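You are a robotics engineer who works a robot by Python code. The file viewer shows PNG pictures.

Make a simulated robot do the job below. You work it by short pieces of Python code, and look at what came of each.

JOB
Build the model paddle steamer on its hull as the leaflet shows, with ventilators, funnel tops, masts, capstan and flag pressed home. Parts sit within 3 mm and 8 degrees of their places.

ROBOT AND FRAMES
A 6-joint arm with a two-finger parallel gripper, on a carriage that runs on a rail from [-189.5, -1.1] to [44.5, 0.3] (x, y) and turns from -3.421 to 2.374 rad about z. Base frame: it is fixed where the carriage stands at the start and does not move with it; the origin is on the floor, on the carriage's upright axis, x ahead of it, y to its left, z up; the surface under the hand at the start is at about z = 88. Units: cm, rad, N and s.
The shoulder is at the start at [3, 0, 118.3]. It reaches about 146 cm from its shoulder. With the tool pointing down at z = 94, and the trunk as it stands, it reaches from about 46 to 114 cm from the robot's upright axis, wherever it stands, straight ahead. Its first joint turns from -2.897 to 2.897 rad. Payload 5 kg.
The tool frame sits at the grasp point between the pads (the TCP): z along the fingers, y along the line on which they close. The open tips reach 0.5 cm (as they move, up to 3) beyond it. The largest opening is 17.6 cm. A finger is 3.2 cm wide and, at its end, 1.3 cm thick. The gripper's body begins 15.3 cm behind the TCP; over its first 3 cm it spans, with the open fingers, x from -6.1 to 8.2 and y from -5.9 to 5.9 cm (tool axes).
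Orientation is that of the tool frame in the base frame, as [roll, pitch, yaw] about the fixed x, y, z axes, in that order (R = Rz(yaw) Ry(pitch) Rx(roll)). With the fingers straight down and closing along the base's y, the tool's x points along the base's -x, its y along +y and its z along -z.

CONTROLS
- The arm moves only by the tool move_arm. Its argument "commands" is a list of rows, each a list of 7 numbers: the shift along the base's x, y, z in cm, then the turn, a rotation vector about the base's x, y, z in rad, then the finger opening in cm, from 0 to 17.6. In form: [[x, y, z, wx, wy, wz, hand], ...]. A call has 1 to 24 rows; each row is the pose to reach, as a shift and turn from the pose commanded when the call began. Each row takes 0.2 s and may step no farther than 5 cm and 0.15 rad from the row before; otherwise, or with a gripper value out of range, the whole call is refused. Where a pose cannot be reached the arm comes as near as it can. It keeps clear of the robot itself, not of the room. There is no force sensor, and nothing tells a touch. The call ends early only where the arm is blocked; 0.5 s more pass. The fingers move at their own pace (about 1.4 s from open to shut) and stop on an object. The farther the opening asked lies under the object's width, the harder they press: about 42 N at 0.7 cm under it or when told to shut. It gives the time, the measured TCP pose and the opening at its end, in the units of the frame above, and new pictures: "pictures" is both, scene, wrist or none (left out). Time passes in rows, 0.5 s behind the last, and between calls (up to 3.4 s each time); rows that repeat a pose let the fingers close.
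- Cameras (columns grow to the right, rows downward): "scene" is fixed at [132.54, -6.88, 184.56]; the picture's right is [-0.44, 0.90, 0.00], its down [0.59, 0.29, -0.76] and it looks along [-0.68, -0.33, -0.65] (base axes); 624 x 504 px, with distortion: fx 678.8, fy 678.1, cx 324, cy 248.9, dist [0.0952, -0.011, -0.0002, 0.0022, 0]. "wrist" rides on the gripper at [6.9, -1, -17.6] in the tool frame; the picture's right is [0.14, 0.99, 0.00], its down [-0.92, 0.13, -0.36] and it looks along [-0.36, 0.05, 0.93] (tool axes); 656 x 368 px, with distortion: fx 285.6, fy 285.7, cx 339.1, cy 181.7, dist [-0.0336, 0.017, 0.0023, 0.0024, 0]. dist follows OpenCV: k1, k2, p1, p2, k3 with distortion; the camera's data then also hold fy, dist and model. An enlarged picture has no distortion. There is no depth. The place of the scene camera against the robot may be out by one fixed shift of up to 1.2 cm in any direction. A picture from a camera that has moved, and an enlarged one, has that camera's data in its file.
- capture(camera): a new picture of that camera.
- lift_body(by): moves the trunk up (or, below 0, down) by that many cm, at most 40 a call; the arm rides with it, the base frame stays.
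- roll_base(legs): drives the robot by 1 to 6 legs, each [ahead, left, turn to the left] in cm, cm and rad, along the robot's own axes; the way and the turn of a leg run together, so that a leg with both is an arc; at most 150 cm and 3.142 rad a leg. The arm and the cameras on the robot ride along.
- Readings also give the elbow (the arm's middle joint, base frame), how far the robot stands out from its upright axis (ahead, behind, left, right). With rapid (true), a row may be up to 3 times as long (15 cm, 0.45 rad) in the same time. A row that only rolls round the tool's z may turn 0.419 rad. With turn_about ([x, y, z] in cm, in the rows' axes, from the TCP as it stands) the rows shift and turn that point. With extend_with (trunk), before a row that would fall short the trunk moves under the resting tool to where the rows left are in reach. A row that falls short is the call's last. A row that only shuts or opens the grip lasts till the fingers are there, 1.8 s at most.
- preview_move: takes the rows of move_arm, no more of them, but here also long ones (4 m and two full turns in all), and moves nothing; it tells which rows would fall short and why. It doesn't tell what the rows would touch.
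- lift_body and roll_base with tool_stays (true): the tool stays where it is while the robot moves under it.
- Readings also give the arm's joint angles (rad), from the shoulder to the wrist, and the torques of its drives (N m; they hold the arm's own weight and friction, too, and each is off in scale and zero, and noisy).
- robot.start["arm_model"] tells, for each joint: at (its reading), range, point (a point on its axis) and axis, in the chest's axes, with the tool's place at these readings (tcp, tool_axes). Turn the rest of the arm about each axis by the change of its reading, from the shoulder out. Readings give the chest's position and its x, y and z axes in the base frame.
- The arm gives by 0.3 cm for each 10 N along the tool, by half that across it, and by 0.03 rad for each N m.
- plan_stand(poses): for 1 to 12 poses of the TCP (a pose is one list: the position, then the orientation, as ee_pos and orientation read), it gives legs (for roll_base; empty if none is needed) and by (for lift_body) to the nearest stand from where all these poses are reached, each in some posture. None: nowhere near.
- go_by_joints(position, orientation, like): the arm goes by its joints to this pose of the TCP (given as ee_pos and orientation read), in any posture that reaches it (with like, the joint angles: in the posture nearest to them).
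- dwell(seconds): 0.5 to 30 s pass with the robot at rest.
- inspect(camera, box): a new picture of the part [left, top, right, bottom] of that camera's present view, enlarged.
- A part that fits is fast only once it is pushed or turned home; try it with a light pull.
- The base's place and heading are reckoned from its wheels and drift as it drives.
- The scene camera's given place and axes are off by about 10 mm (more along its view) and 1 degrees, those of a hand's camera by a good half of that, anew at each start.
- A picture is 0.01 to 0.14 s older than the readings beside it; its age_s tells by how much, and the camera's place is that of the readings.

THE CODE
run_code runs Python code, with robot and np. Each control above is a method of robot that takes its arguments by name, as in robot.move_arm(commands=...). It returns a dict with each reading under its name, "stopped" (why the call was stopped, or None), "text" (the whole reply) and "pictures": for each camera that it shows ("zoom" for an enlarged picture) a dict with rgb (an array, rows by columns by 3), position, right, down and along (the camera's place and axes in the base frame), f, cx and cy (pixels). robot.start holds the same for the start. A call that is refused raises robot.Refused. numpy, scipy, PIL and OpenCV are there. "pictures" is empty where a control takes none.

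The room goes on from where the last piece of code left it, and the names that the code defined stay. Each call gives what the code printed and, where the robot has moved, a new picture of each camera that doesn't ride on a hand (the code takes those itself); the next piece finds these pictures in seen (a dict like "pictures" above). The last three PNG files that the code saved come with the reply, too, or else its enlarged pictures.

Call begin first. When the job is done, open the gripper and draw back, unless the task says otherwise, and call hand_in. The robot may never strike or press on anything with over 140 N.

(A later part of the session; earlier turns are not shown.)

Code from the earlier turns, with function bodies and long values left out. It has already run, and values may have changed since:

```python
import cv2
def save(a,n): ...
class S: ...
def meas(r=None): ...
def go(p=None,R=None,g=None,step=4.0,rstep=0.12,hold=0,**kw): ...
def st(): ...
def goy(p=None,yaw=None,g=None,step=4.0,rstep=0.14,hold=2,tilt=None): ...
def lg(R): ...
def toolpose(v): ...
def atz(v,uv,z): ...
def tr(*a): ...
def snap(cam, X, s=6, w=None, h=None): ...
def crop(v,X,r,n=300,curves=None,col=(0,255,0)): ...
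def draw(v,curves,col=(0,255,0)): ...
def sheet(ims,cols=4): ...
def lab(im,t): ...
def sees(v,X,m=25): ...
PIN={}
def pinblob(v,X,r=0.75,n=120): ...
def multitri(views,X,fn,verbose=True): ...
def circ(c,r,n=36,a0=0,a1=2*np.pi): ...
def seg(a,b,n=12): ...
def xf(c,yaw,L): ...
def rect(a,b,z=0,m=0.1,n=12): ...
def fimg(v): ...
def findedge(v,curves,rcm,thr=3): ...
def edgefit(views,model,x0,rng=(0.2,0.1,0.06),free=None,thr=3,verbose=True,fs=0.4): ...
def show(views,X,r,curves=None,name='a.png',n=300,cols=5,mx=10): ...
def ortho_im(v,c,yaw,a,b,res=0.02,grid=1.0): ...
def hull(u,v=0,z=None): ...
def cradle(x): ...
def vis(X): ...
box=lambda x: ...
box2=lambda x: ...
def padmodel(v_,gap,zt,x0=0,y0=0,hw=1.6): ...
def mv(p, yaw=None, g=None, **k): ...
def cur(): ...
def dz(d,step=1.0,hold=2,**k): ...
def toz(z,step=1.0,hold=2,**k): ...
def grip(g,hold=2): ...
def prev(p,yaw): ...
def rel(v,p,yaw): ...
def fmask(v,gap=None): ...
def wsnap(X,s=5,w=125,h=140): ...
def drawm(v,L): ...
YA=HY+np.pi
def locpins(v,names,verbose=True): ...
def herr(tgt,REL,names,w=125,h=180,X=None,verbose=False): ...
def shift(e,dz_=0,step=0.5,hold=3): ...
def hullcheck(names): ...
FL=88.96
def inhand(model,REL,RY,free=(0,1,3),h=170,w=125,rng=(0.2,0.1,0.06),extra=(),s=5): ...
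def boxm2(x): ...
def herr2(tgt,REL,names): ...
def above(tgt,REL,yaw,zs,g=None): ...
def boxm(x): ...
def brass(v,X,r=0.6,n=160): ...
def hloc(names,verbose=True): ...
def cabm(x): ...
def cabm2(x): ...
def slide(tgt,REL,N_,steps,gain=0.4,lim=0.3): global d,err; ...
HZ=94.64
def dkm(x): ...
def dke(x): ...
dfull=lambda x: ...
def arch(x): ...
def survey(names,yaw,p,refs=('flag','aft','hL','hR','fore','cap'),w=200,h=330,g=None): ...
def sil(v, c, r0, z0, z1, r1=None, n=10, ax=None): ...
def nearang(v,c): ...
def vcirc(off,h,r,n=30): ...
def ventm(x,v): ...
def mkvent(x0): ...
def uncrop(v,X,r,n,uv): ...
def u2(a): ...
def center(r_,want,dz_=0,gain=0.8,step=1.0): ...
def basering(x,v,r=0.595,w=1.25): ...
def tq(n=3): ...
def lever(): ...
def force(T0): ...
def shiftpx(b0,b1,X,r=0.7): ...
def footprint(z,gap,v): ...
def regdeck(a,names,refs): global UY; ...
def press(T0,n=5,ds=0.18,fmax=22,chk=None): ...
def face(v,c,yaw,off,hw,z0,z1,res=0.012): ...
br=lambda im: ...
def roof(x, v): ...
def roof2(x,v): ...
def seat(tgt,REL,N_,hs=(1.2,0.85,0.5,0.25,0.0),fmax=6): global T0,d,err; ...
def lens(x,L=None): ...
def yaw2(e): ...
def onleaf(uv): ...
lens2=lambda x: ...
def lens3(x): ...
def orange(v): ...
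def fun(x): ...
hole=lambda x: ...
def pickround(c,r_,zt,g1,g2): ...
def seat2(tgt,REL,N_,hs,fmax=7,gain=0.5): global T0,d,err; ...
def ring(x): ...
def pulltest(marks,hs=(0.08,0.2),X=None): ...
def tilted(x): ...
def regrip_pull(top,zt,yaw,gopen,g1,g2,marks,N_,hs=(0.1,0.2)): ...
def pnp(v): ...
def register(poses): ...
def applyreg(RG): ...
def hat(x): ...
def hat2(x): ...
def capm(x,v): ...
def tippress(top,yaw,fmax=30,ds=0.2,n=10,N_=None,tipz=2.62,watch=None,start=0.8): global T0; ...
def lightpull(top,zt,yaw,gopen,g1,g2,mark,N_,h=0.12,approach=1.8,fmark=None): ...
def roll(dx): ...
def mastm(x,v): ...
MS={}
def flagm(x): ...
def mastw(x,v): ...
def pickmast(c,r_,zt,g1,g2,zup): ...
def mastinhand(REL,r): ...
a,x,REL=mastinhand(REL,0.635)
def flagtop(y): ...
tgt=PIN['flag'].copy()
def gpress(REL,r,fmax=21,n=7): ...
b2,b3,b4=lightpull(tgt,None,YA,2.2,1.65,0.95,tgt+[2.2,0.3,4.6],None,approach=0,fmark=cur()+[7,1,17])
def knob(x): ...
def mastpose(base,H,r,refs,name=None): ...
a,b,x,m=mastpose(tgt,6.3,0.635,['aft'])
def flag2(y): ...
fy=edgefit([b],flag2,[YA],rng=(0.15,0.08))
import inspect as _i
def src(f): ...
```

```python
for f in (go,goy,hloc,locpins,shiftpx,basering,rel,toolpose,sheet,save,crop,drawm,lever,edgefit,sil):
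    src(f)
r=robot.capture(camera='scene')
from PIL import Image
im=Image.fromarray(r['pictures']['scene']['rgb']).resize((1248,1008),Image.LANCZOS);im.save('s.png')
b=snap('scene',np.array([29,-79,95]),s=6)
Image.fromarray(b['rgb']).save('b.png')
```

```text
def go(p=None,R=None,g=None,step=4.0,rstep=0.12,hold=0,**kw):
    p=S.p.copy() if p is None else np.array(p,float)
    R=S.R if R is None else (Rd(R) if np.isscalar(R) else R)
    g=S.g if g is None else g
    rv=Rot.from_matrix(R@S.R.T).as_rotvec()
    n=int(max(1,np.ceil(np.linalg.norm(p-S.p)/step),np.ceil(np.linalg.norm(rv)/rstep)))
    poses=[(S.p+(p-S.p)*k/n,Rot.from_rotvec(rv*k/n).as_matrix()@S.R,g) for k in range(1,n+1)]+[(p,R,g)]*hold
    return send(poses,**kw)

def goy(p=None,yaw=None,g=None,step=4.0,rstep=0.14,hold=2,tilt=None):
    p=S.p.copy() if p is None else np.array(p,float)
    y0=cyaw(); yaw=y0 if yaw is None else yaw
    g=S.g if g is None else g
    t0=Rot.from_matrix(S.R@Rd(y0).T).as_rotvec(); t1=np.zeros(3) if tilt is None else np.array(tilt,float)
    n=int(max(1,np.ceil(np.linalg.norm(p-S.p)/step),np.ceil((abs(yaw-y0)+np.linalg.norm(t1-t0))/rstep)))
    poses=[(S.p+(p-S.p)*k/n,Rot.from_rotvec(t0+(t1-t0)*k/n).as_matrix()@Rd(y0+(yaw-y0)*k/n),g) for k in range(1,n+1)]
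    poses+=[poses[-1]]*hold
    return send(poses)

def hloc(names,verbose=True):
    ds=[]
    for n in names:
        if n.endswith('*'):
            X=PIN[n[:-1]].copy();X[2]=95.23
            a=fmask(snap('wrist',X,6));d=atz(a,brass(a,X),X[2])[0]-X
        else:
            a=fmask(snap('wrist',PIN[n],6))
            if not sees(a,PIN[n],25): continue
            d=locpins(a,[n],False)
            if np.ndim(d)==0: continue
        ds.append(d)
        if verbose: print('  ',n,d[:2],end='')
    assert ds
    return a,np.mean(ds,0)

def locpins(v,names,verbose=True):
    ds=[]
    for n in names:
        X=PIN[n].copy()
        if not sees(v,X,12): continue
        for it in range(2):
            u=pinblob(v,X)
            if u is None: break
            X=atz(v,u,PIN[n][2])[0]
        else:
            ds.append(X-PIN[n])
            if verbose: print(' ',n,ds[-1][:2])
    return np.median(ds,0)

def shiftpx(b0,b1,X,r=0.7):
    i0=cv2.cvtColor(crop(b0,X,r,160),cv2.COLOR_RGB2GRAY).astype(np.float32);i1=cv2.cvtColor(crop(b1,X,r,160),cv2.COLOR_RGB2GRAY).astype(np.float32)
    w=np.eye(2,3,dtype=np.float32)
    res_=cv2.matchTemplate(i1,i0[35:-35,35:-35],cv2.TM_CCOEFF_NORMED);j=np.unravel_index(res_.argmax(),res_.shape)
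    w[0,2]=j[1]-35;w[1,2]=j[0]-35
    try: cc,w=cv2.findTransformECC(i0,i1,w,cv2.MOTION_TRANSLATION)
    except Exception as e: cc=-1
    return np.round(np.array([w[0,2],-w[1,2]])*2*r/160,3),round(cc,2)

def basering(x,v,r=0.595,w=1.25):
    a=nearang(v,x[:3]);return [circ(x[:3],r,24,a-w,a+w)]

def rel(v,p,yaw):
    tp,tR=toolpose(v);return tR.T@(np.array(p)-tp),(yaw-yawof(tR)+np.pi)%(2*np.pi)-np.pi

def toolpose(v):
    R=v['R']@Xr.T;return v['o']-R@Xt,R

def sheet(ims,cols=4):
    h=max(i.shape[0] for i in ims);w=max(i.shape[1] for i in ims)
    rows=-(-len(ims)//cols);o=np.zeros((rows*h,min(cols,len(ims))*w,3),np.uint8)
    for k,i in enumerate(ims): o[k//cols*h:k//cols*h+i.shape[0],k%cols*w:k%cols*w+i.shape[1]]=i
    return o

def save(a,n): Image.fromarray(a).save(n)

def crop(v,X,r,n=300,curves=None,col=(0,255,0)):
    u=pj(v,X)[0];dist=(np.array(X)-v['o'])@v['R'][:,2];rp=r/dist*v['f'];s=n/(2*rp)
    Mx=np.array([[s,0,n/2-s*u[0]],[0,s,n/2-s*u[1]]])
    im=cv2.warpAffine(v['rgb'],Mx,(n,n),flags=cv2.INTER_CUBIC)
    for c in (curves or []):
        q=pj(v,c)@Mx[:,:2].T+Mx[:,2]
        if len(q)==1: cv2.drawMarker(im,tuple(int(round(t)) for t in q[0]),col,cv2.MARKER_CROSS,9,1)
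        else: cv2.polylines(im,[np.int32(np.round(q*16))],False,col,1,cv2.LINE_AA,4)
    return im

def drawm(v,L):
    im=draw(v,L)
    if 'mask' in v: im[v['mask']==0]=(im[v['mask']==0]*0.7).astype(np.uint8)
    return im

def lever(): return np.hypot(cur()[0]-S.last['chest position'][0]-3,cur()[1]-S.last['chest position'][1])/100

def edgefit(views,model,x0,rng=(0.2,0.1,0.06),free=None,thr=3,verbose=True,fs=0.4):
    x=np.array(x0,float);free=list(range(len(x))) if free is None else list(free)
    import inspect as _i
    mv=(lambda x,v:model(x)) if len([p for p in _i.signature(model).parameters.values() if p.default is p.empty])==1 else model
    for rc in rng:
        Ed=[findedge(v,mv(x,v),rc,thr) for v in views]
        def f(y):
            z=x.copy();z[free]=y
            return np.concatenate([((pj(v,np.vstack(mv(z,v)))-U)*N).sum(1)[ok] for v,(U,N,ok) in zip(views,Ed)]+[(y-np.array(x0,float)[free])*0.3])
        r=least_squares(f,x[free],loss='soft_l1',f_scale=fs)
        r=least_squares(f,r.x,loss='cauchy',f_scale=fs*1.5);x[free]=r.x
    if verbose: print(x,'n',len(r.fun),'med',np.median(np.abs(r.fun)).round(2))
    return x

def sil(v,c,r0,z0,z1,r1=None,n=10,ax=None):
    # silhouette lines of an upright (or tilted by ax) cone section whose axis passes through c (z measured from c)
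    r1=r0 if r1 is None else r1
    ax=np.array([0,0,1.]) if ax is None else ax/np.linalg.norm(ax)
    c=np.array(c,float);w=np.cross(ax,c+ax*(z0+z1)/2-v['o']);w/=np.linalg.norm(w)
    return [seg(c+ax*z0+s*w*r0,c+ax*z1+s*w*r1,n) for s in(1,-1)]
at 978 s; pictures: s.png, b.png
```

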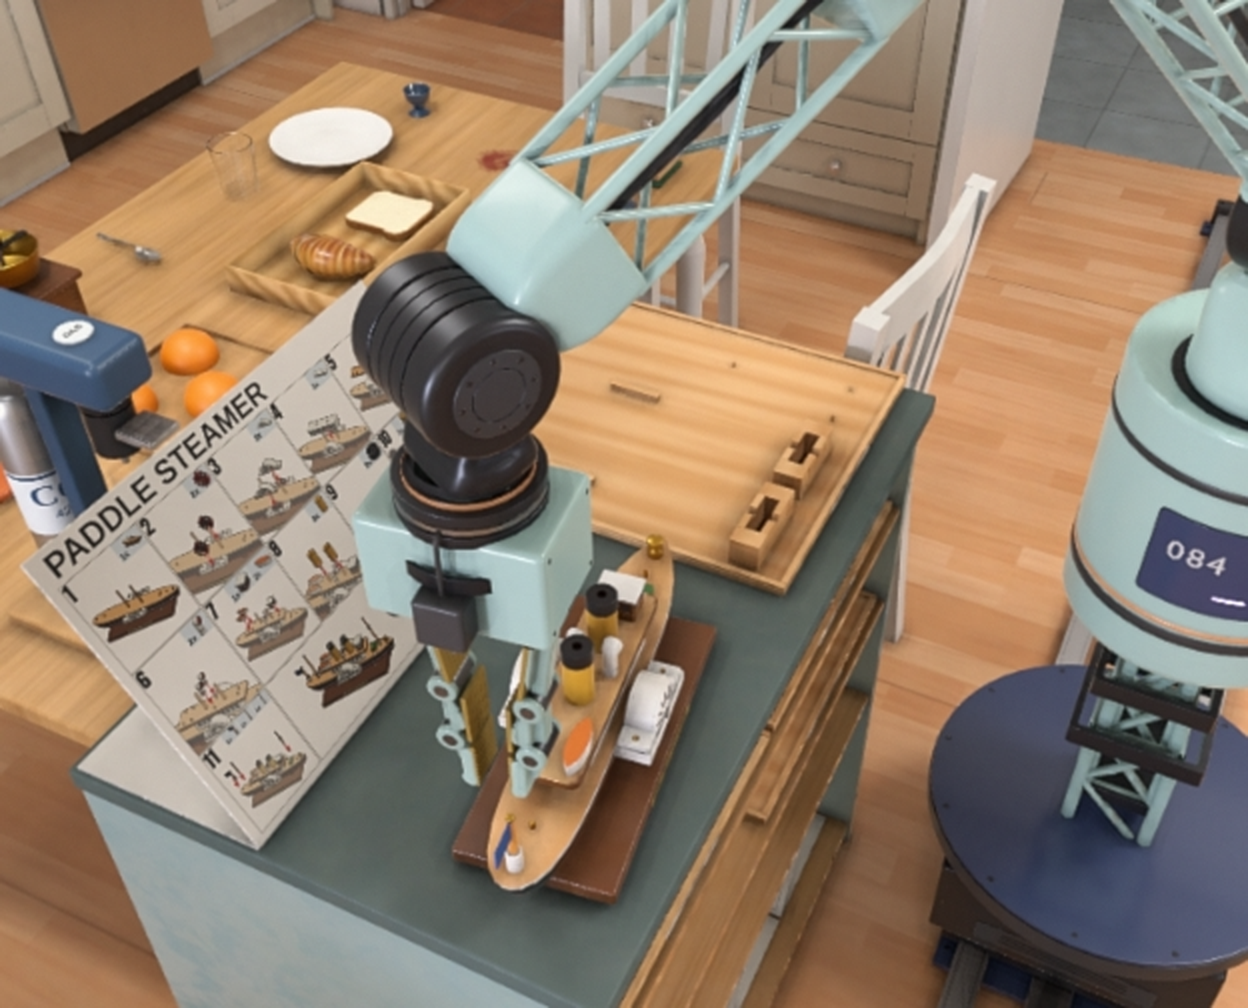

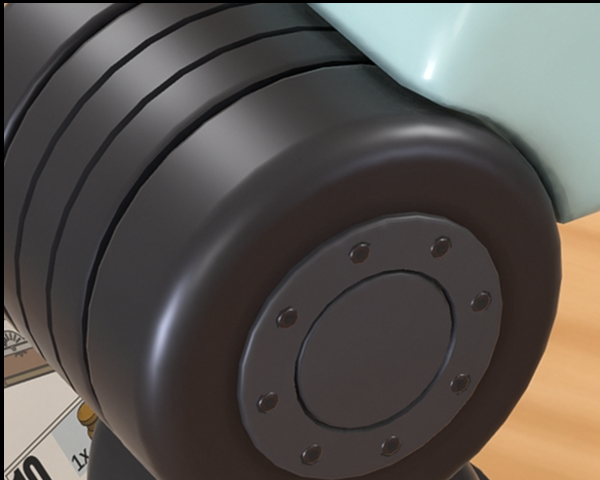

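```python
toz(114,step=2.5)
mv([45,-52,114],YA,2.3)
mv([26,-58,114],-np.pi/2,2.3)
c=MS['aftT'].copy()
mv([c[0],c[1],114],-np.pi/2,2.3)
toz(105,step=2.5,hold=3);st()
a=wsnap(c[:3]+[0,0,3],s=5,w=125,h=140)
x=edgefit([a],mastw,c,free=[0,1],rng=(0.3,0.15,0.06));r_=rel(a,x[:3],0);print(r_[0])
b=snap('scene',c[:3]+[0,0,7],s=5)
save(sheet([drawm(a,mastw(x,a)),b['rgb']],2),'a.png')
```

```text
cmd [ 24.633 -79.059 105.047] yaw -1.571 err [ 0.007 -0.081 -0.087] rot [-0.002 -0.006  0.005] gap 2.28 tq [-4.1, -71.2, 2.32, -16.74, 0.0, 0.5, 0.24] q [1.309, 0.67, 0.0, 1.634, 0.003, 0.834, 0.257] chest [0.19, 0.04, 118.28]
[ 24.871 -79.263  88.96    0.618] n 35 med 0.37
[-0.166  0.119 16.021]
at 989 s; pictures: scene, a.png
```

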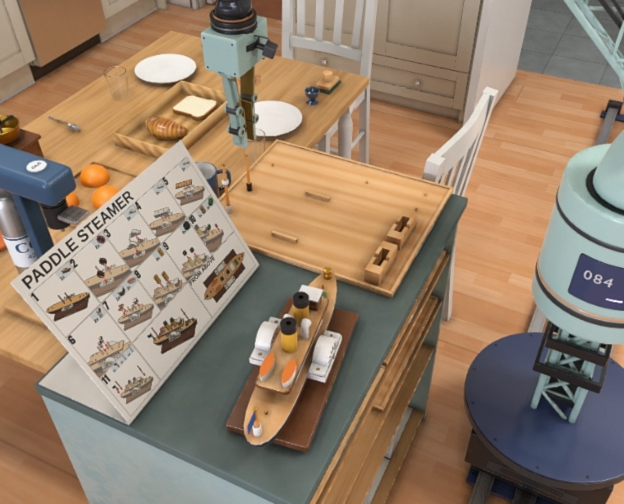

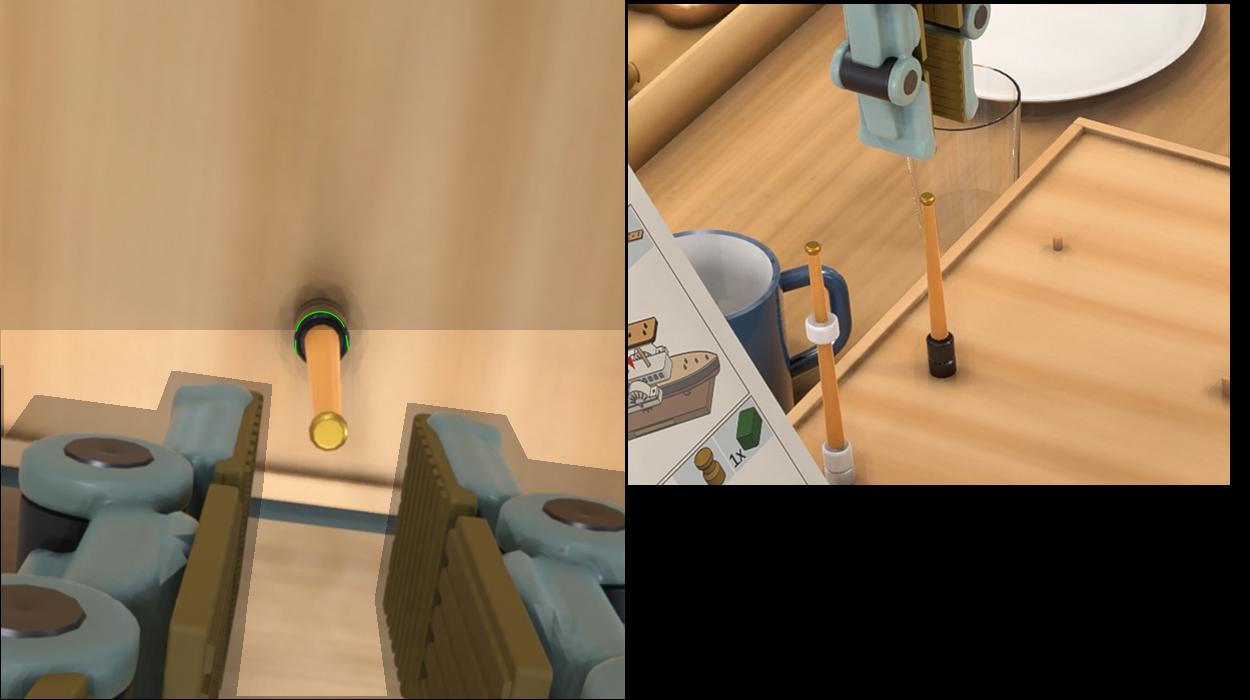

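```python
toz(102.5,step=1.5,hold=3)
a=wsnap(c[:3]+[0,0,1],s=6,w=105,h=58)
x=edgefit([a],mastw,c,free=[0,1],rng=(0.15,0.1,0.06));r_=rel(a,x[:3],0);print(r_[0])
save(sheet([crop(a,c[:3]+[0,0,0.8],1.6,700,mastw(c,a)),crop(a,c[:3]+[0,0,0.8],1.6,700,mastw(x,a))],2),'a.png')
```

```text
[ 24.774 -78.919  88.96    0.618] n 35 med 0.57
[ 0.058  0.062 13.465]
at 990 s; pictures: scene, a.png
```

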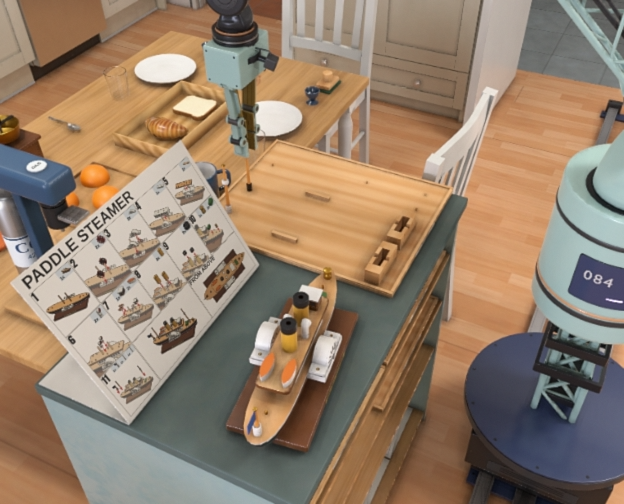

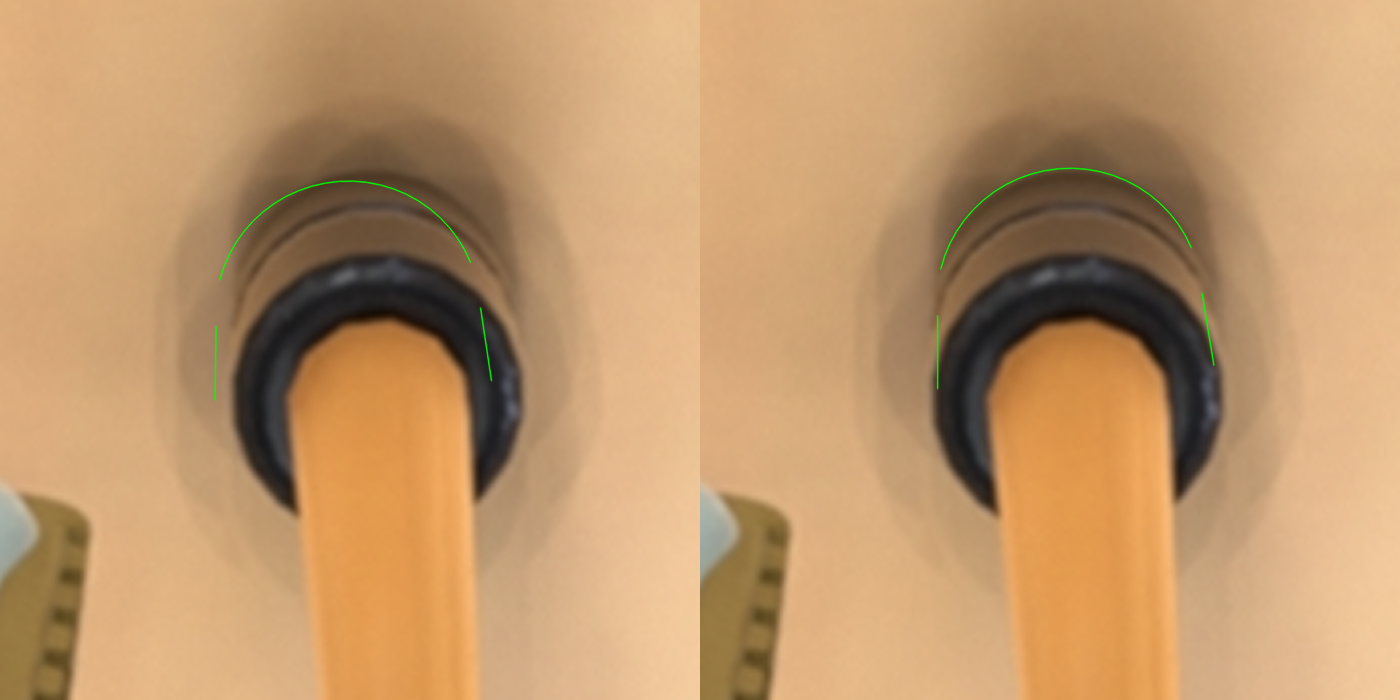

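```python
b=snap('scene',c[:3]+[0,0,1],s=6)
def mb(x,v):
    cc=np.array([x[0],x[1],FL]);an=nearang(v,cc)
    return [circ(cc,x[2],16,an-1.2,an+1.2)]+sil(v,cc,x[2],0.1,1.6,n=8)+[circ(cc+[0,0,x[3]],x[2],8,an+np.pi-1.4,an+np.pi-0.75),circ(cc+[0,0,x[3]],x[2],8,an+np.pi+0.75,an+np.pi+1.4)]
xs=edgefit([b],mb,[c[0],c[1],0.62,1.75],rng=(0.3,0.2,0.1))
def blk(x,v,h=1.72,r=0.62):
    cc=np.array(x[:3])+[0,0,h];an=nearang(v,cc)
    return [circ(cc,r,40,an-2.2,an+2.2)]
x=edgefit([a],lambda x,v:blk(x,v,1.72,x[3]),[24.79,-78.95,FL,0.62],free=[0,1,3],rng=(0.12,0.08,0.05));print(rel(a,x[:3],0)[0])
save(sheet([crop(b,c[:3]+[0,0,1],1.8,700,mb(xs,b)),crop(a,c[:3]+[0,0,0.8],1.6,700,blk(x,a,1.72,x[3])+mastw(x,a))],2),'a.png')
```

```text
[ 24.599 -79.047   0.628   1.859] n 55 med 0.11
[ 24.789 -78.979  88.96    0.646] n 44 med 0.13
[-0.001  0.077 13.466]
at 990 s; pictures: a.png
```

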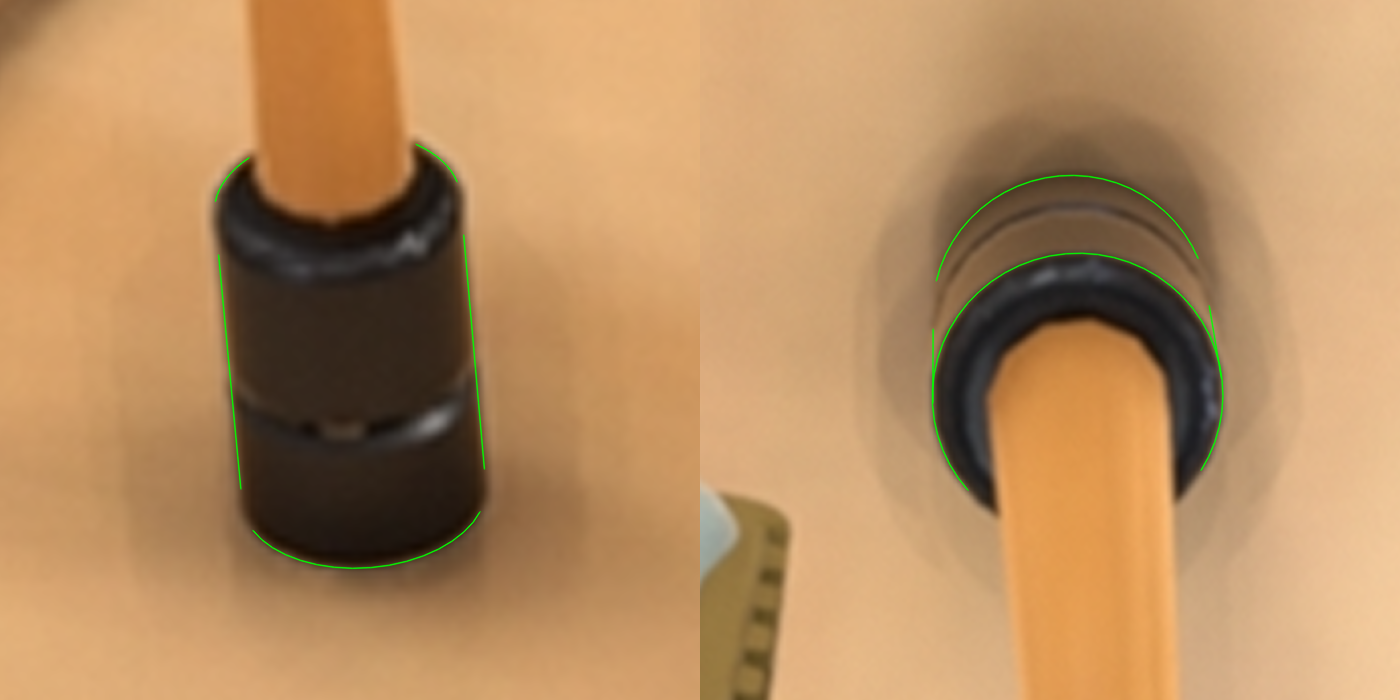

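```python
def blk(x,v,w=2.2,h=1.78,r=0.646):
    cc=np.array(x[:3])+[0,0,h];an=nearang(v,cc)
    return [circ(cc,r,40,an-w,an+w)]
def seeblk(c,w=2.0,rng=(0.12,0.08,0.05)):
    a=wsnap(np.array(c[:3])+[0,0,1.3],s=6,w=105,h=58)
    x=edgefit([a],lambda x,v:blk(x,v,w),list(c[:3]),free=[0,1],rng=rng);r_=rel(a,x[:3],0)[0];print(r_)
    return a,x,r_
c=np.array([24.789,-78.96,FL])
a,x,r_=seeblk(c)
zt=FL+0.5+2.78
center(r_,(0,-0.005),98-cur()[2],step=1.0);a,x,r_=seeblk(x)
center(r_,(0,-0.005),zt+1.4-cur()[2],step=1.0);a,x,r_=seeblk(x)
center(r_,(0,-0.005),-1.4,gain=0.6,step=0.4);a,x,r_=seeblk(x);st()
b=snap('scene',c+[0,0,4],s=6)
save(sheet([crop(a,c+[0,0,0.8],1.8,700,blk(x,a)+basering(x,a,0.64)),b['rgb']],2),'a.png')
```

```text
[ 24.785 -78.969  88.96 ] n 42 med 0.16
[ 0.008  0.073 13.466]
[ 24.757 -78.995  88.96 ] n 42 med 0.22
[ 0.036 -0.066  9.045]
[ 24.728 -79.051  88.96 ] n 42 med 0.17
[-0.074  0.024  4.665]
[ 24.695 -79.006  88.96 ] n 42 med 0.16
[ 0.026 -0.01   3.23 ]
cmd [ 24.664 -79.068  92.287] yaw -1.571 err [-0.004  0.018 -0.147] rot [-0.002 -0.006  0.005] gap 2.28 tq [-5.67, -75.56, 1.57, -15.22, 0.17, 0.29, 0.45] q [1.307, 0.801, 0.0, 1.691, 0.005, 0.646, 0.257] chest [0.2, 0.03, 118.28]
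at 995 s; pictures: scene, a.png
```

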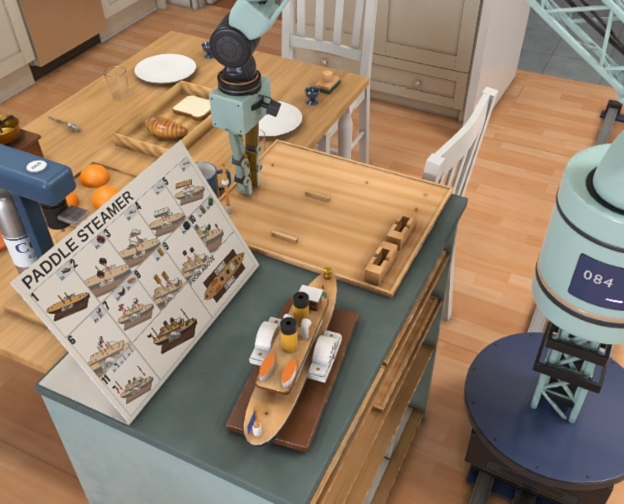

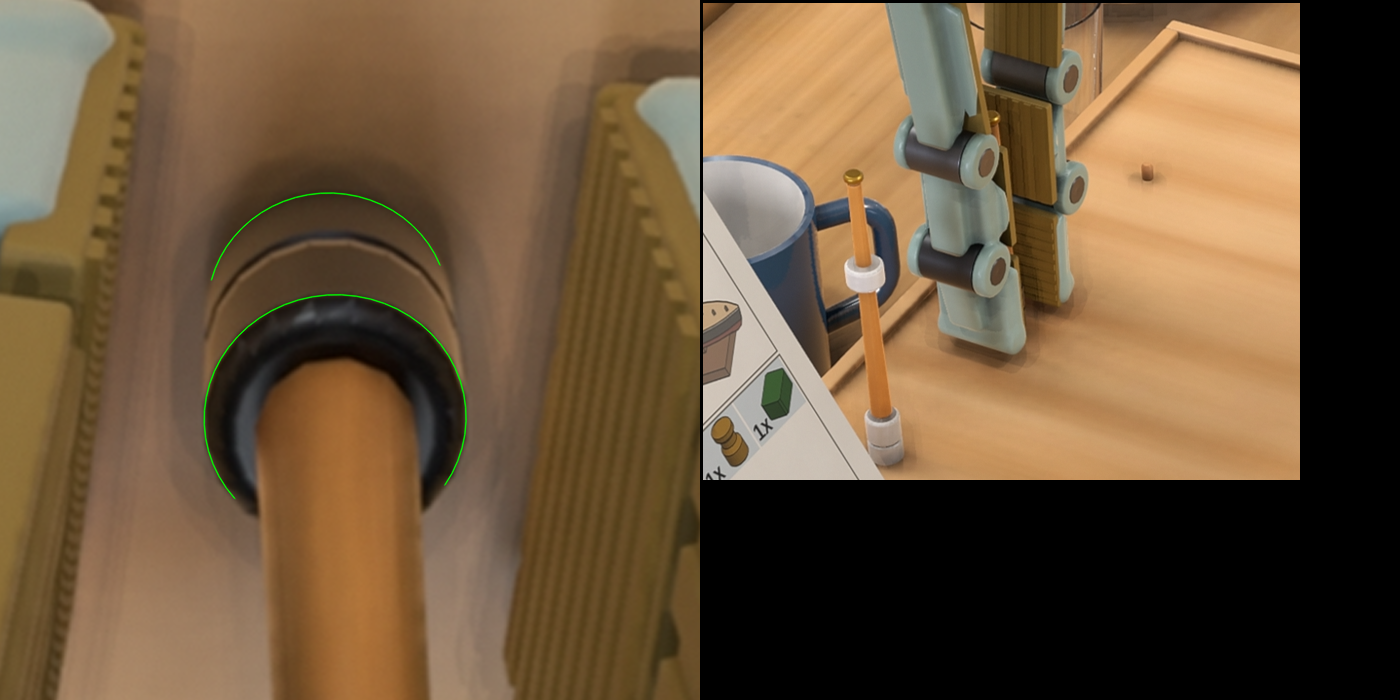

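```python
grip(1.7);grip(0.5,hold=3)
a,x,REL=seeblk(x,w=1.3)
im0=crop(a,c+[0,0,0.8],1.8,600,blk(x,a,1.3))
toz(zt+1.6,step=0.4);toz(100,step=2.0,hold=3)
def blkhand(REL,verbose=True):
    tp,tR=meas();a=wsnap(tp+tR@REL+[0,0,1.3],s=6,w=105,h=58);tp,tR=toolpose(a)
    x=edgefit([a],lambda x,v:blk(x,v,1.3),list(tp+tR@REL),free=[0,1],rng=(0.12,0.05),verbose=False);R_n=rel(a,x[:3],0)[0]
    if verbose: print('inhand',R_n,S.last['finger_gap'])
    return a,x,R_n
a,x,R_n=blkhand(REL)
tp,tR=meas()
a2=wsnap(tp+tR@REL+[0,0,5],s=6,w=105,h=170);tp,tR=toolpose(a2)
axis=[np.array([tp+tR@(R_n+[0,0,-k]) for k in (0,9.8)])]
b=snap('scene',tp,s=6)
save(sheet([im0,crop(a,x[:3]+[0,0,0.8],1.8,600,blk(x,a,1.3)),draw(a2,axis),b['rgb']],3),'a.png')
```

```text
gap 1.67
gap 1.26
[ 24.695 -79.012  88.96 ] n 23 med 0.11
[ 0.025 -0.01   3.23 ]
inhand [ 0.025 -0.013  3.23 ] 1.26
at 1000 s; pictures: scene
```

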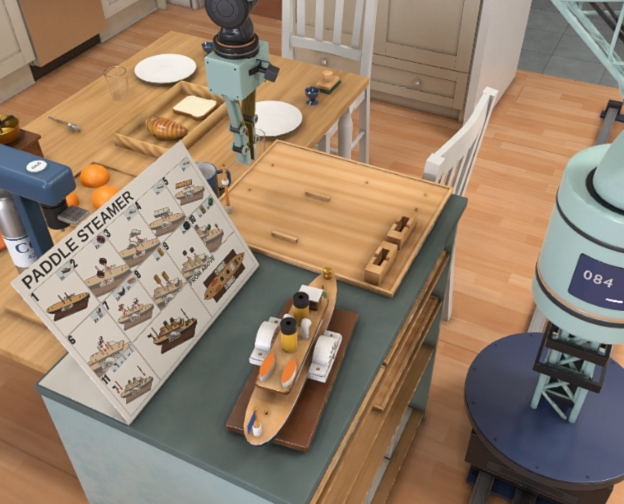

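```python
im=np.array(Image.open('a.png'));print(im.shape);save(cv2.resize(im,None,fx=0.7,fy=0.7,interpolation=cv2.INTER_AREA),'a2.png')
```

```text
(2040, 1890, 3)
at 1000 s; pictures: a2.png
```

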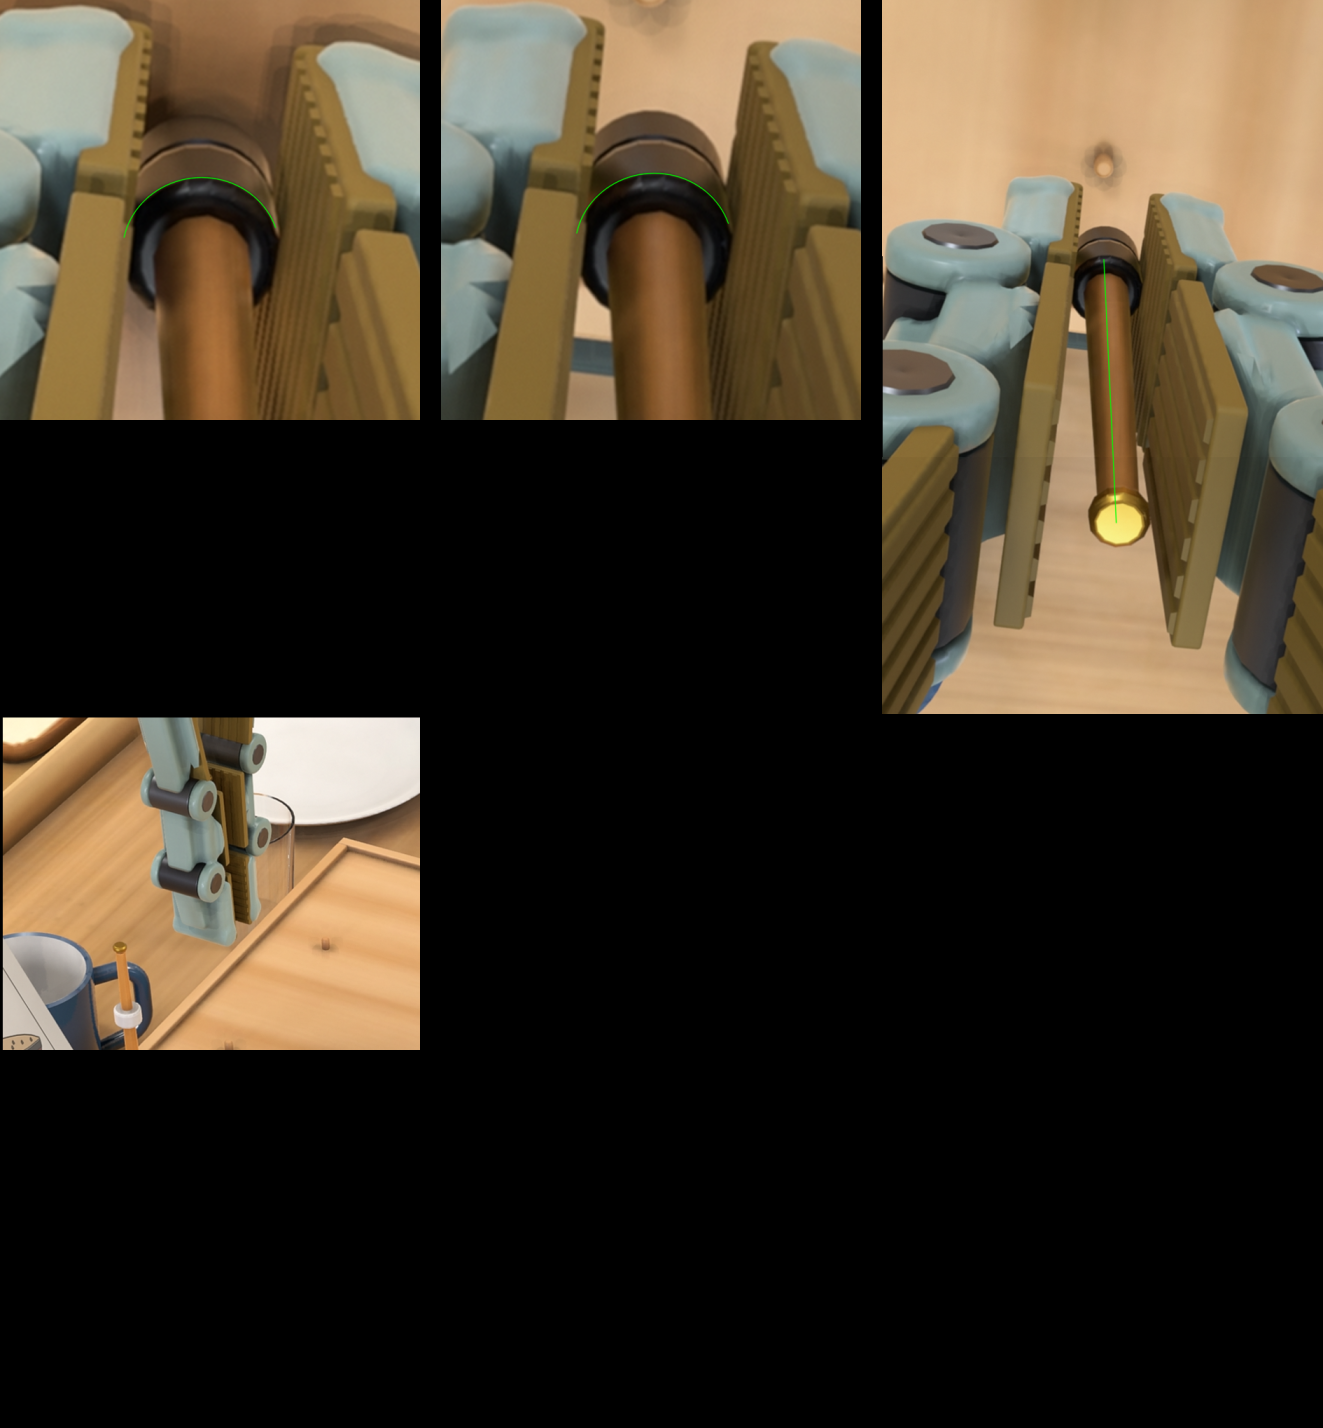

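```python
toz(114,step=2.5)
mv([26,-58,114],-np.pi/2)
mv([45,-52,114],YA)
tgt=np.array([*PIN['aft'][:2],HZ])
above(tgt,REL,YA,7.0);st()
a,x,R_n=blkhand(REL)
r=robot.capture(camera='wrist');save(cv2.resize(r['pictures']['wrist']['rgb'],None,fx=2,fy=2,interpolation=cv2.INTER_CUBIC),'w.png')
for n in ('aft','bLa*','bRa*'):
    try: herr2(tgt,REL,[n])
    except Exception as e: print(n,'fail',e)
b=snap('scene',tgt+[0,0,4],s=5);save(b['rgb'],'b.png')
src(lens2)
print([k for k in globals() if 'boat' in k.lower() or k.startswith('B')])
```

```text
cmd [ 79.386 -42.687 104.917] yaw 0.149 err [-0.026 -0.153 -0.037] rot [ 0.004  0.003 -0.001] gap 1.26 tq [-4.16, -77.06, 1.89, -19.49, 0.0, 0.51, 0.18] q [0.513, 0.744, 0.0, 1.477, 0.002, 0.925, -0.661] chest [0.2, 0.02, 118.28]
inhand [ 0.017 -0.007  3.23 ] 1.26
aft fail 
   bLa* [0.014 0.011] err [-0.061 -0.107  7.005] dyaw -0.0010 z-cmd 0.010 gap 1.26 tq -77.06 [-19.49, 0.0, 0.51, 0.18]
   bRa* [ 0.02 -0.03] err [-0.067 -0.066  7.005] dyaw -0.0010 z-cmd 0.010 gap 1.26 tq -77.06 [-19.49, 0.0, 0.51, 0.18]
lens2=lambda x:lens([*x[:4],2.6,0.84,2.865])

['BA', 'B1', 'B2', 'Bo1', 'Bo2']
at 1011 s; pictures: scene, w.png, b.png
```

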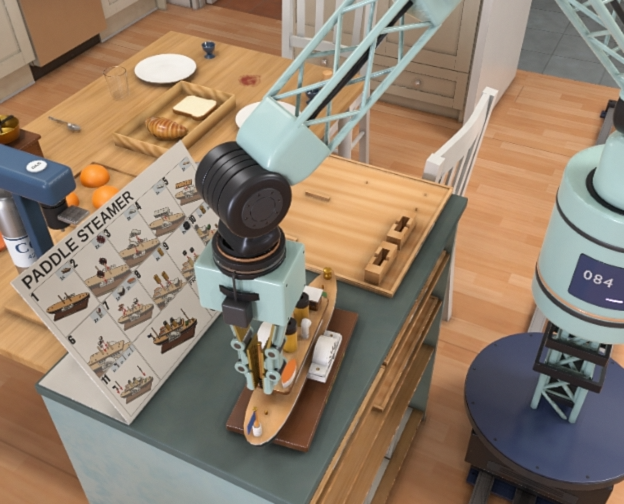

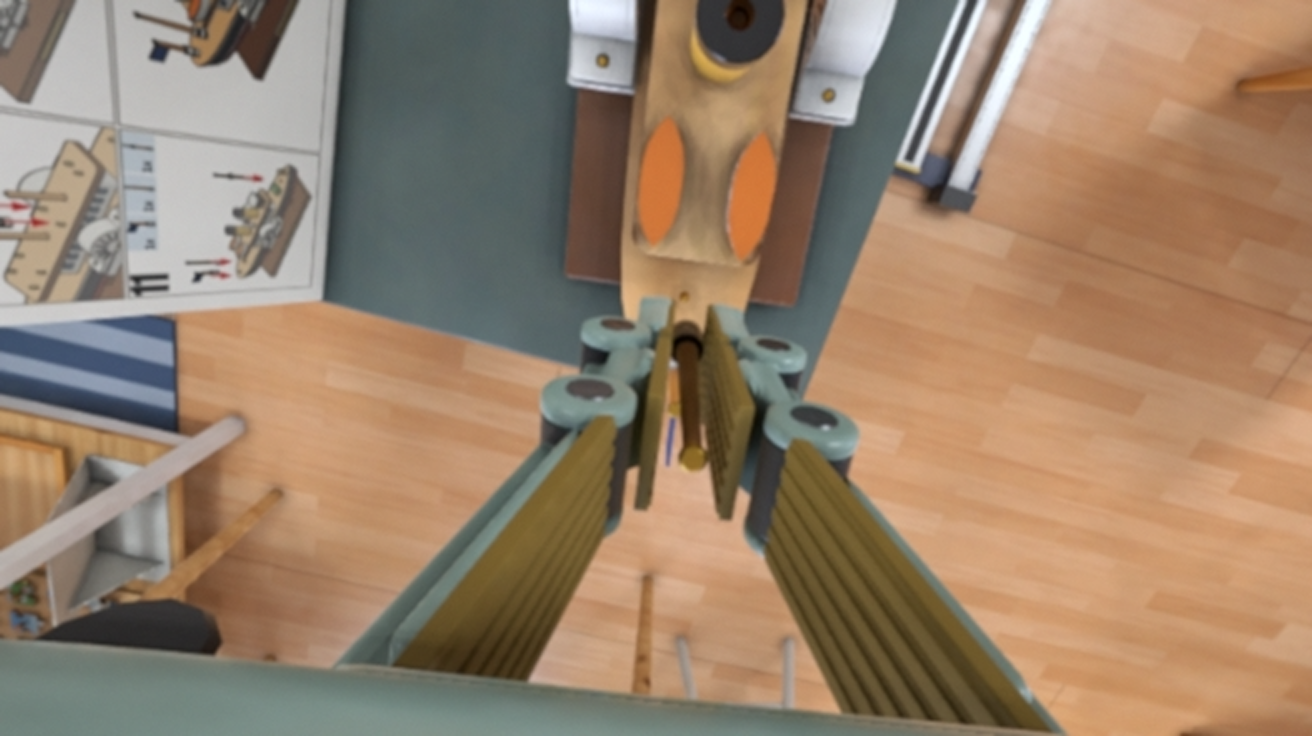

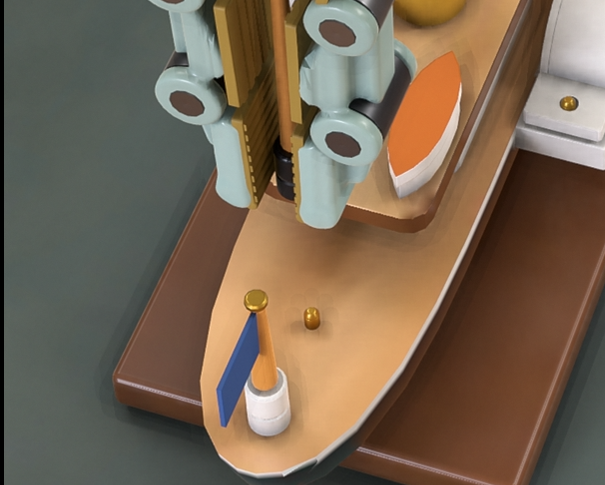

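```python
def rawpin(n):
    a=snap('wrist',PIN[n],6);X=PIN[n].copy()
    u=pinblob(a,X);Xm=atz(a,u,X[2])[0];print('raw',n,Xm-X)
    return a,Xm
a,Xm=rawpin('aft');ims=[crop(a,PIN['aft'],1.0,400,[Xm[None]])]
N_=['bLa*','bRa*']
err,d=herr2(tgt,REL,N_)
shift(err*0.8,-2.5,step=1.0);err,d=herr2(tgt,REL,N_)
a,Xm=rawpin('aft');ims.append(crop(a,PIN['aft'],1.0,400,[Xm[None]]))
T0=tq(3)
shift(err*0.7,-1.5,step=0.5);err,d=herr2(tgt,REL,N_);print(force(T0))
shift(err*0.7,-1.4,step=0.5);err,d=herr2(tgt,REL,N_);print(force(T0))
a=snap('wrist',tgt+[0,0,2],s=4);b=snap('scene',tgt+[0,0,3],s=6)
save(sheet(ims+[a['rgb'],b['rgb']],2),'a.png')
```

```text
raw aft [-0.001 -0.017  0.   ]
   bLa* [0.015 0.01 ]   bRa* [ 0.02 -0.03] err [-0.064 -0.086  7.005] dyaw -0.0010 z-cmd 0.010 gap 1.26 tq -77.06 [-19.49, 0.0, 0.51, 0.18]
   bLa* [0.05  0.069]   bRa* [0.055 0.034] err [-0.034  0.032  4.535] dyaw -0.0010 z-cmd 0.070 gap 1.26 tq -75.6 [-19.37, 0.1, 0.62, 0.13]
raw aft [0.048 0.046 0.   ]
   bLa* [0.04  0.047]   bRa* [0.046 0.015] err [-0.012  0.016  3.03 ] dyaw -0.0010 z-cmd 0.060 gap 1.26 tq -77.88 [-18.21, 0.01, 0.71, 0.25]
-2.54787761910697
   bLa* [ 0.018 -0.039]   bRa* [ 0.02  -0.059] err [0.026 0.01  1.675] dyaw -0.0010 z-cmd 0.150 gap 1.26 tq -76.44 [-18.14, 0.25, 0.55, 0.42]
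-1.182223870245154
at 1018 s; pictures: scene, a.png
```

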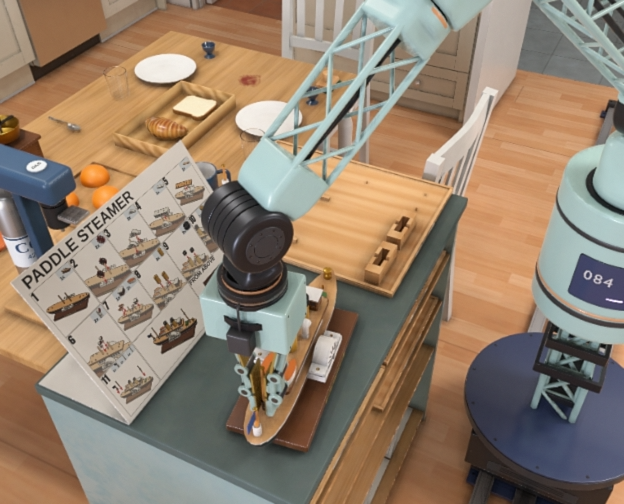

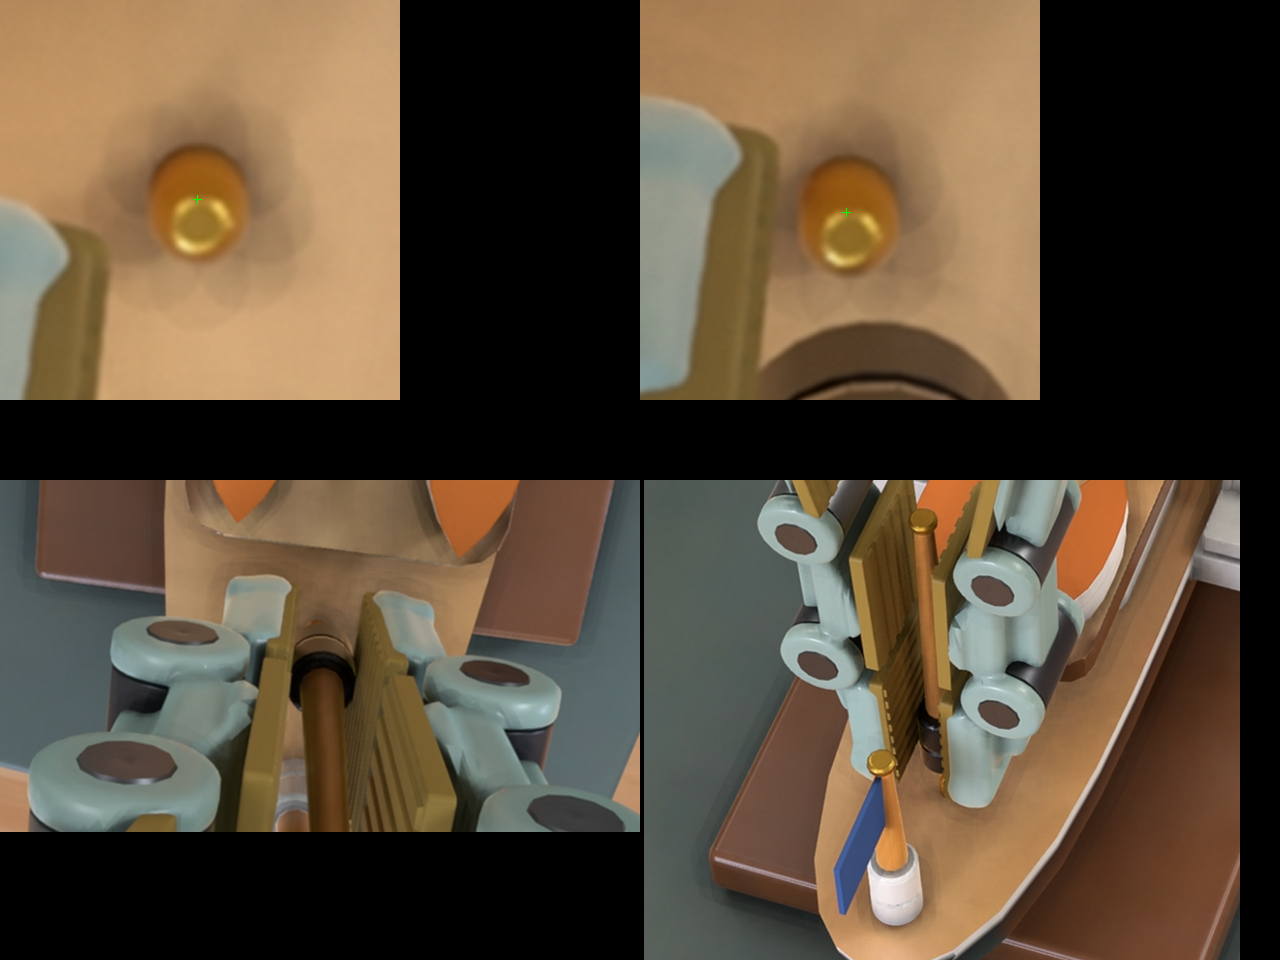

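```python
ok=seat2(tgt,REL,N_,(1.2,0.85,0.5,0.25,0.0));print(ok)
a,x,R_n=blkhand(REL)
b=snap('scene',tgt+[0,0,5],s=6)
save(sheet([crop(a,x[:3]+[0,0,0.8],1.8,600,blk(x,a,1.3)),b['rgb']],2),'a.png')
```

```text
bLa* [0.039 0.069]   bRa* [0.046 0.033] err [0.021 0.013 1.18 ] dyaw -0.0010 z-cmd -0.040 gap 1.26 tq -77.96 [-16.52, 0.26, 0.77, 0.22]
h 1.2 F -1.2
   bLa* [0.    0.057]   bRa* [0.008 0.015] err [0.024 0.01  0.84 ] dyaw -0.0010 z-cmd -0.020 gap 1.26 tq -78.71 [-17.63, -0.03, 0.63, 0.28]
h 0.85 F -1.5
   bLa* [-0.014  0.068]   bRa* [-0.008  0.039] err [0.028 0.005 0.525] dyaw -0.0010 z-cmd 0.050 gap 1.26 tq -78.43 [-17.87, 0.15, 0.37, 0.51]
h 0.5 F -1.4
   bLa* [-0.013  0.017]   bRa* [-0.008 -0.017] err [0.026 0.002 0.285] dyaw -0.0010 z-cmd 0.070 gap 1.26 tq -76.94 [-16.83, 0.18, 0.37, 0.42]
h 0.25 F -0.3
   bLa* [0.012 0.102]   bRa* [0.017 0.069] err [ 0.027 -0.002  0.05 ] dyaw -0.0010 z-cmd 0.100 gap 1.26 tq -78.54 [-14.84, -0.45, 1.24, 0.46]
h 0.0 F -0.4
True
inhand [ 0.036 -0.013  3.23 ] 1.26
at 1031 s; pictures: scene, a.png
```

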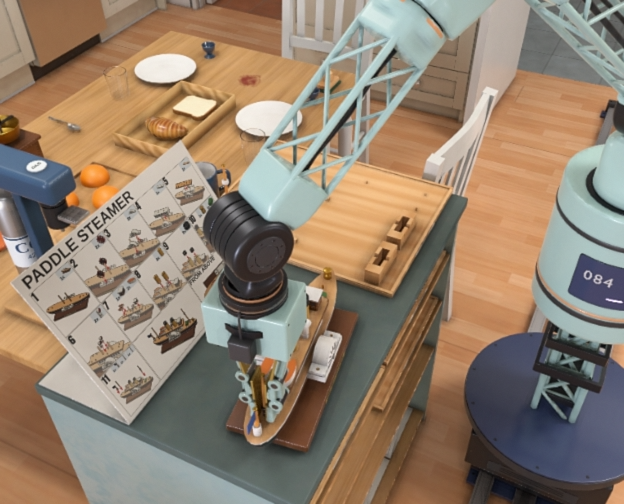

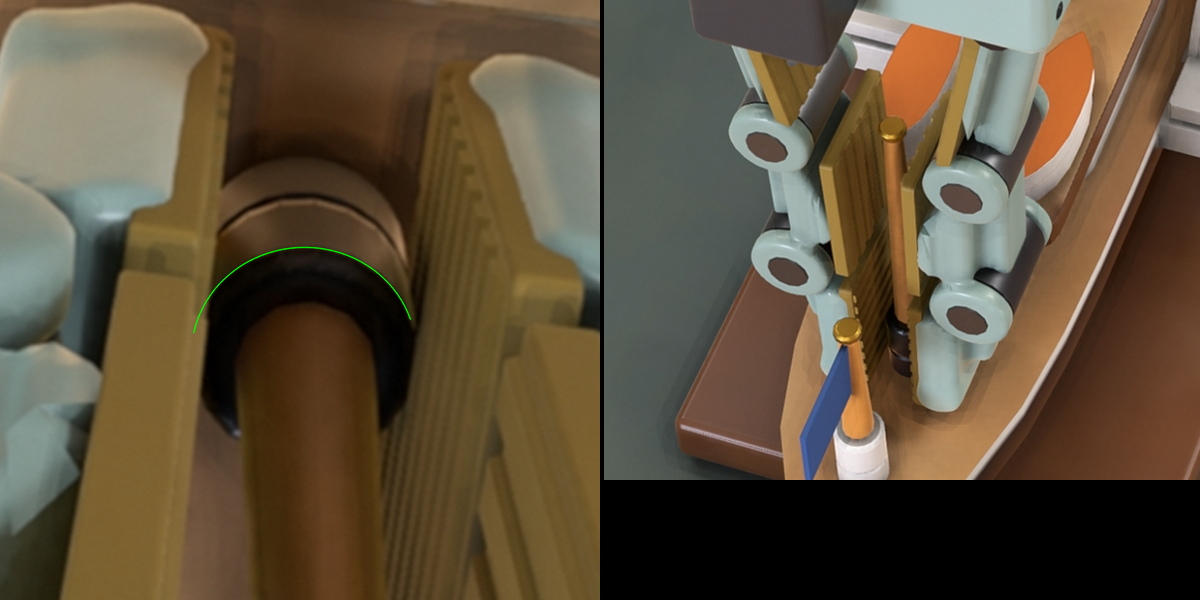

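```python
knob=tgt+[0,0,9.65]
def marks():
    tp,tR=meas()
    return tp+tR@np.array([-1.9,2.0,-1.3])
HM=marks()
def look(ref=None,tag=''):
    b=snap('scene',(knob+HM)/2,s=6)
    if ref is not None: print(tag,'knob',shiftpx(ref,b,knob,0.6),'hand',shiftpx(ref,b,HM,1.0))
    return b
b0=look()
save(sheet([crop(b0,knob,0.6,400),crop(b0,HM,1.0,400)],2),'m.png')
T0=tq(4)
dz(0.12,step=0.1,hold=3);look(b0,'up F %.1f'%force(T0))
dz(-0.12,step=0.1,hold=3);look(b0,'back F %.1f'%force(T0))
```

```text
up F 1.4 knob (array([0.   , 0.003], dtype=float32), 0.99) hand (array([-0.004, -0.002], dtype=float32), 1.0)
back F -0.2 knob (array([-0.003, -0.014], dtype=float32), 0.99) hand (array([-0.01 , -0.021], dtype=float32), 1.0)
at 1036 s; pictures: scene, m.png
```

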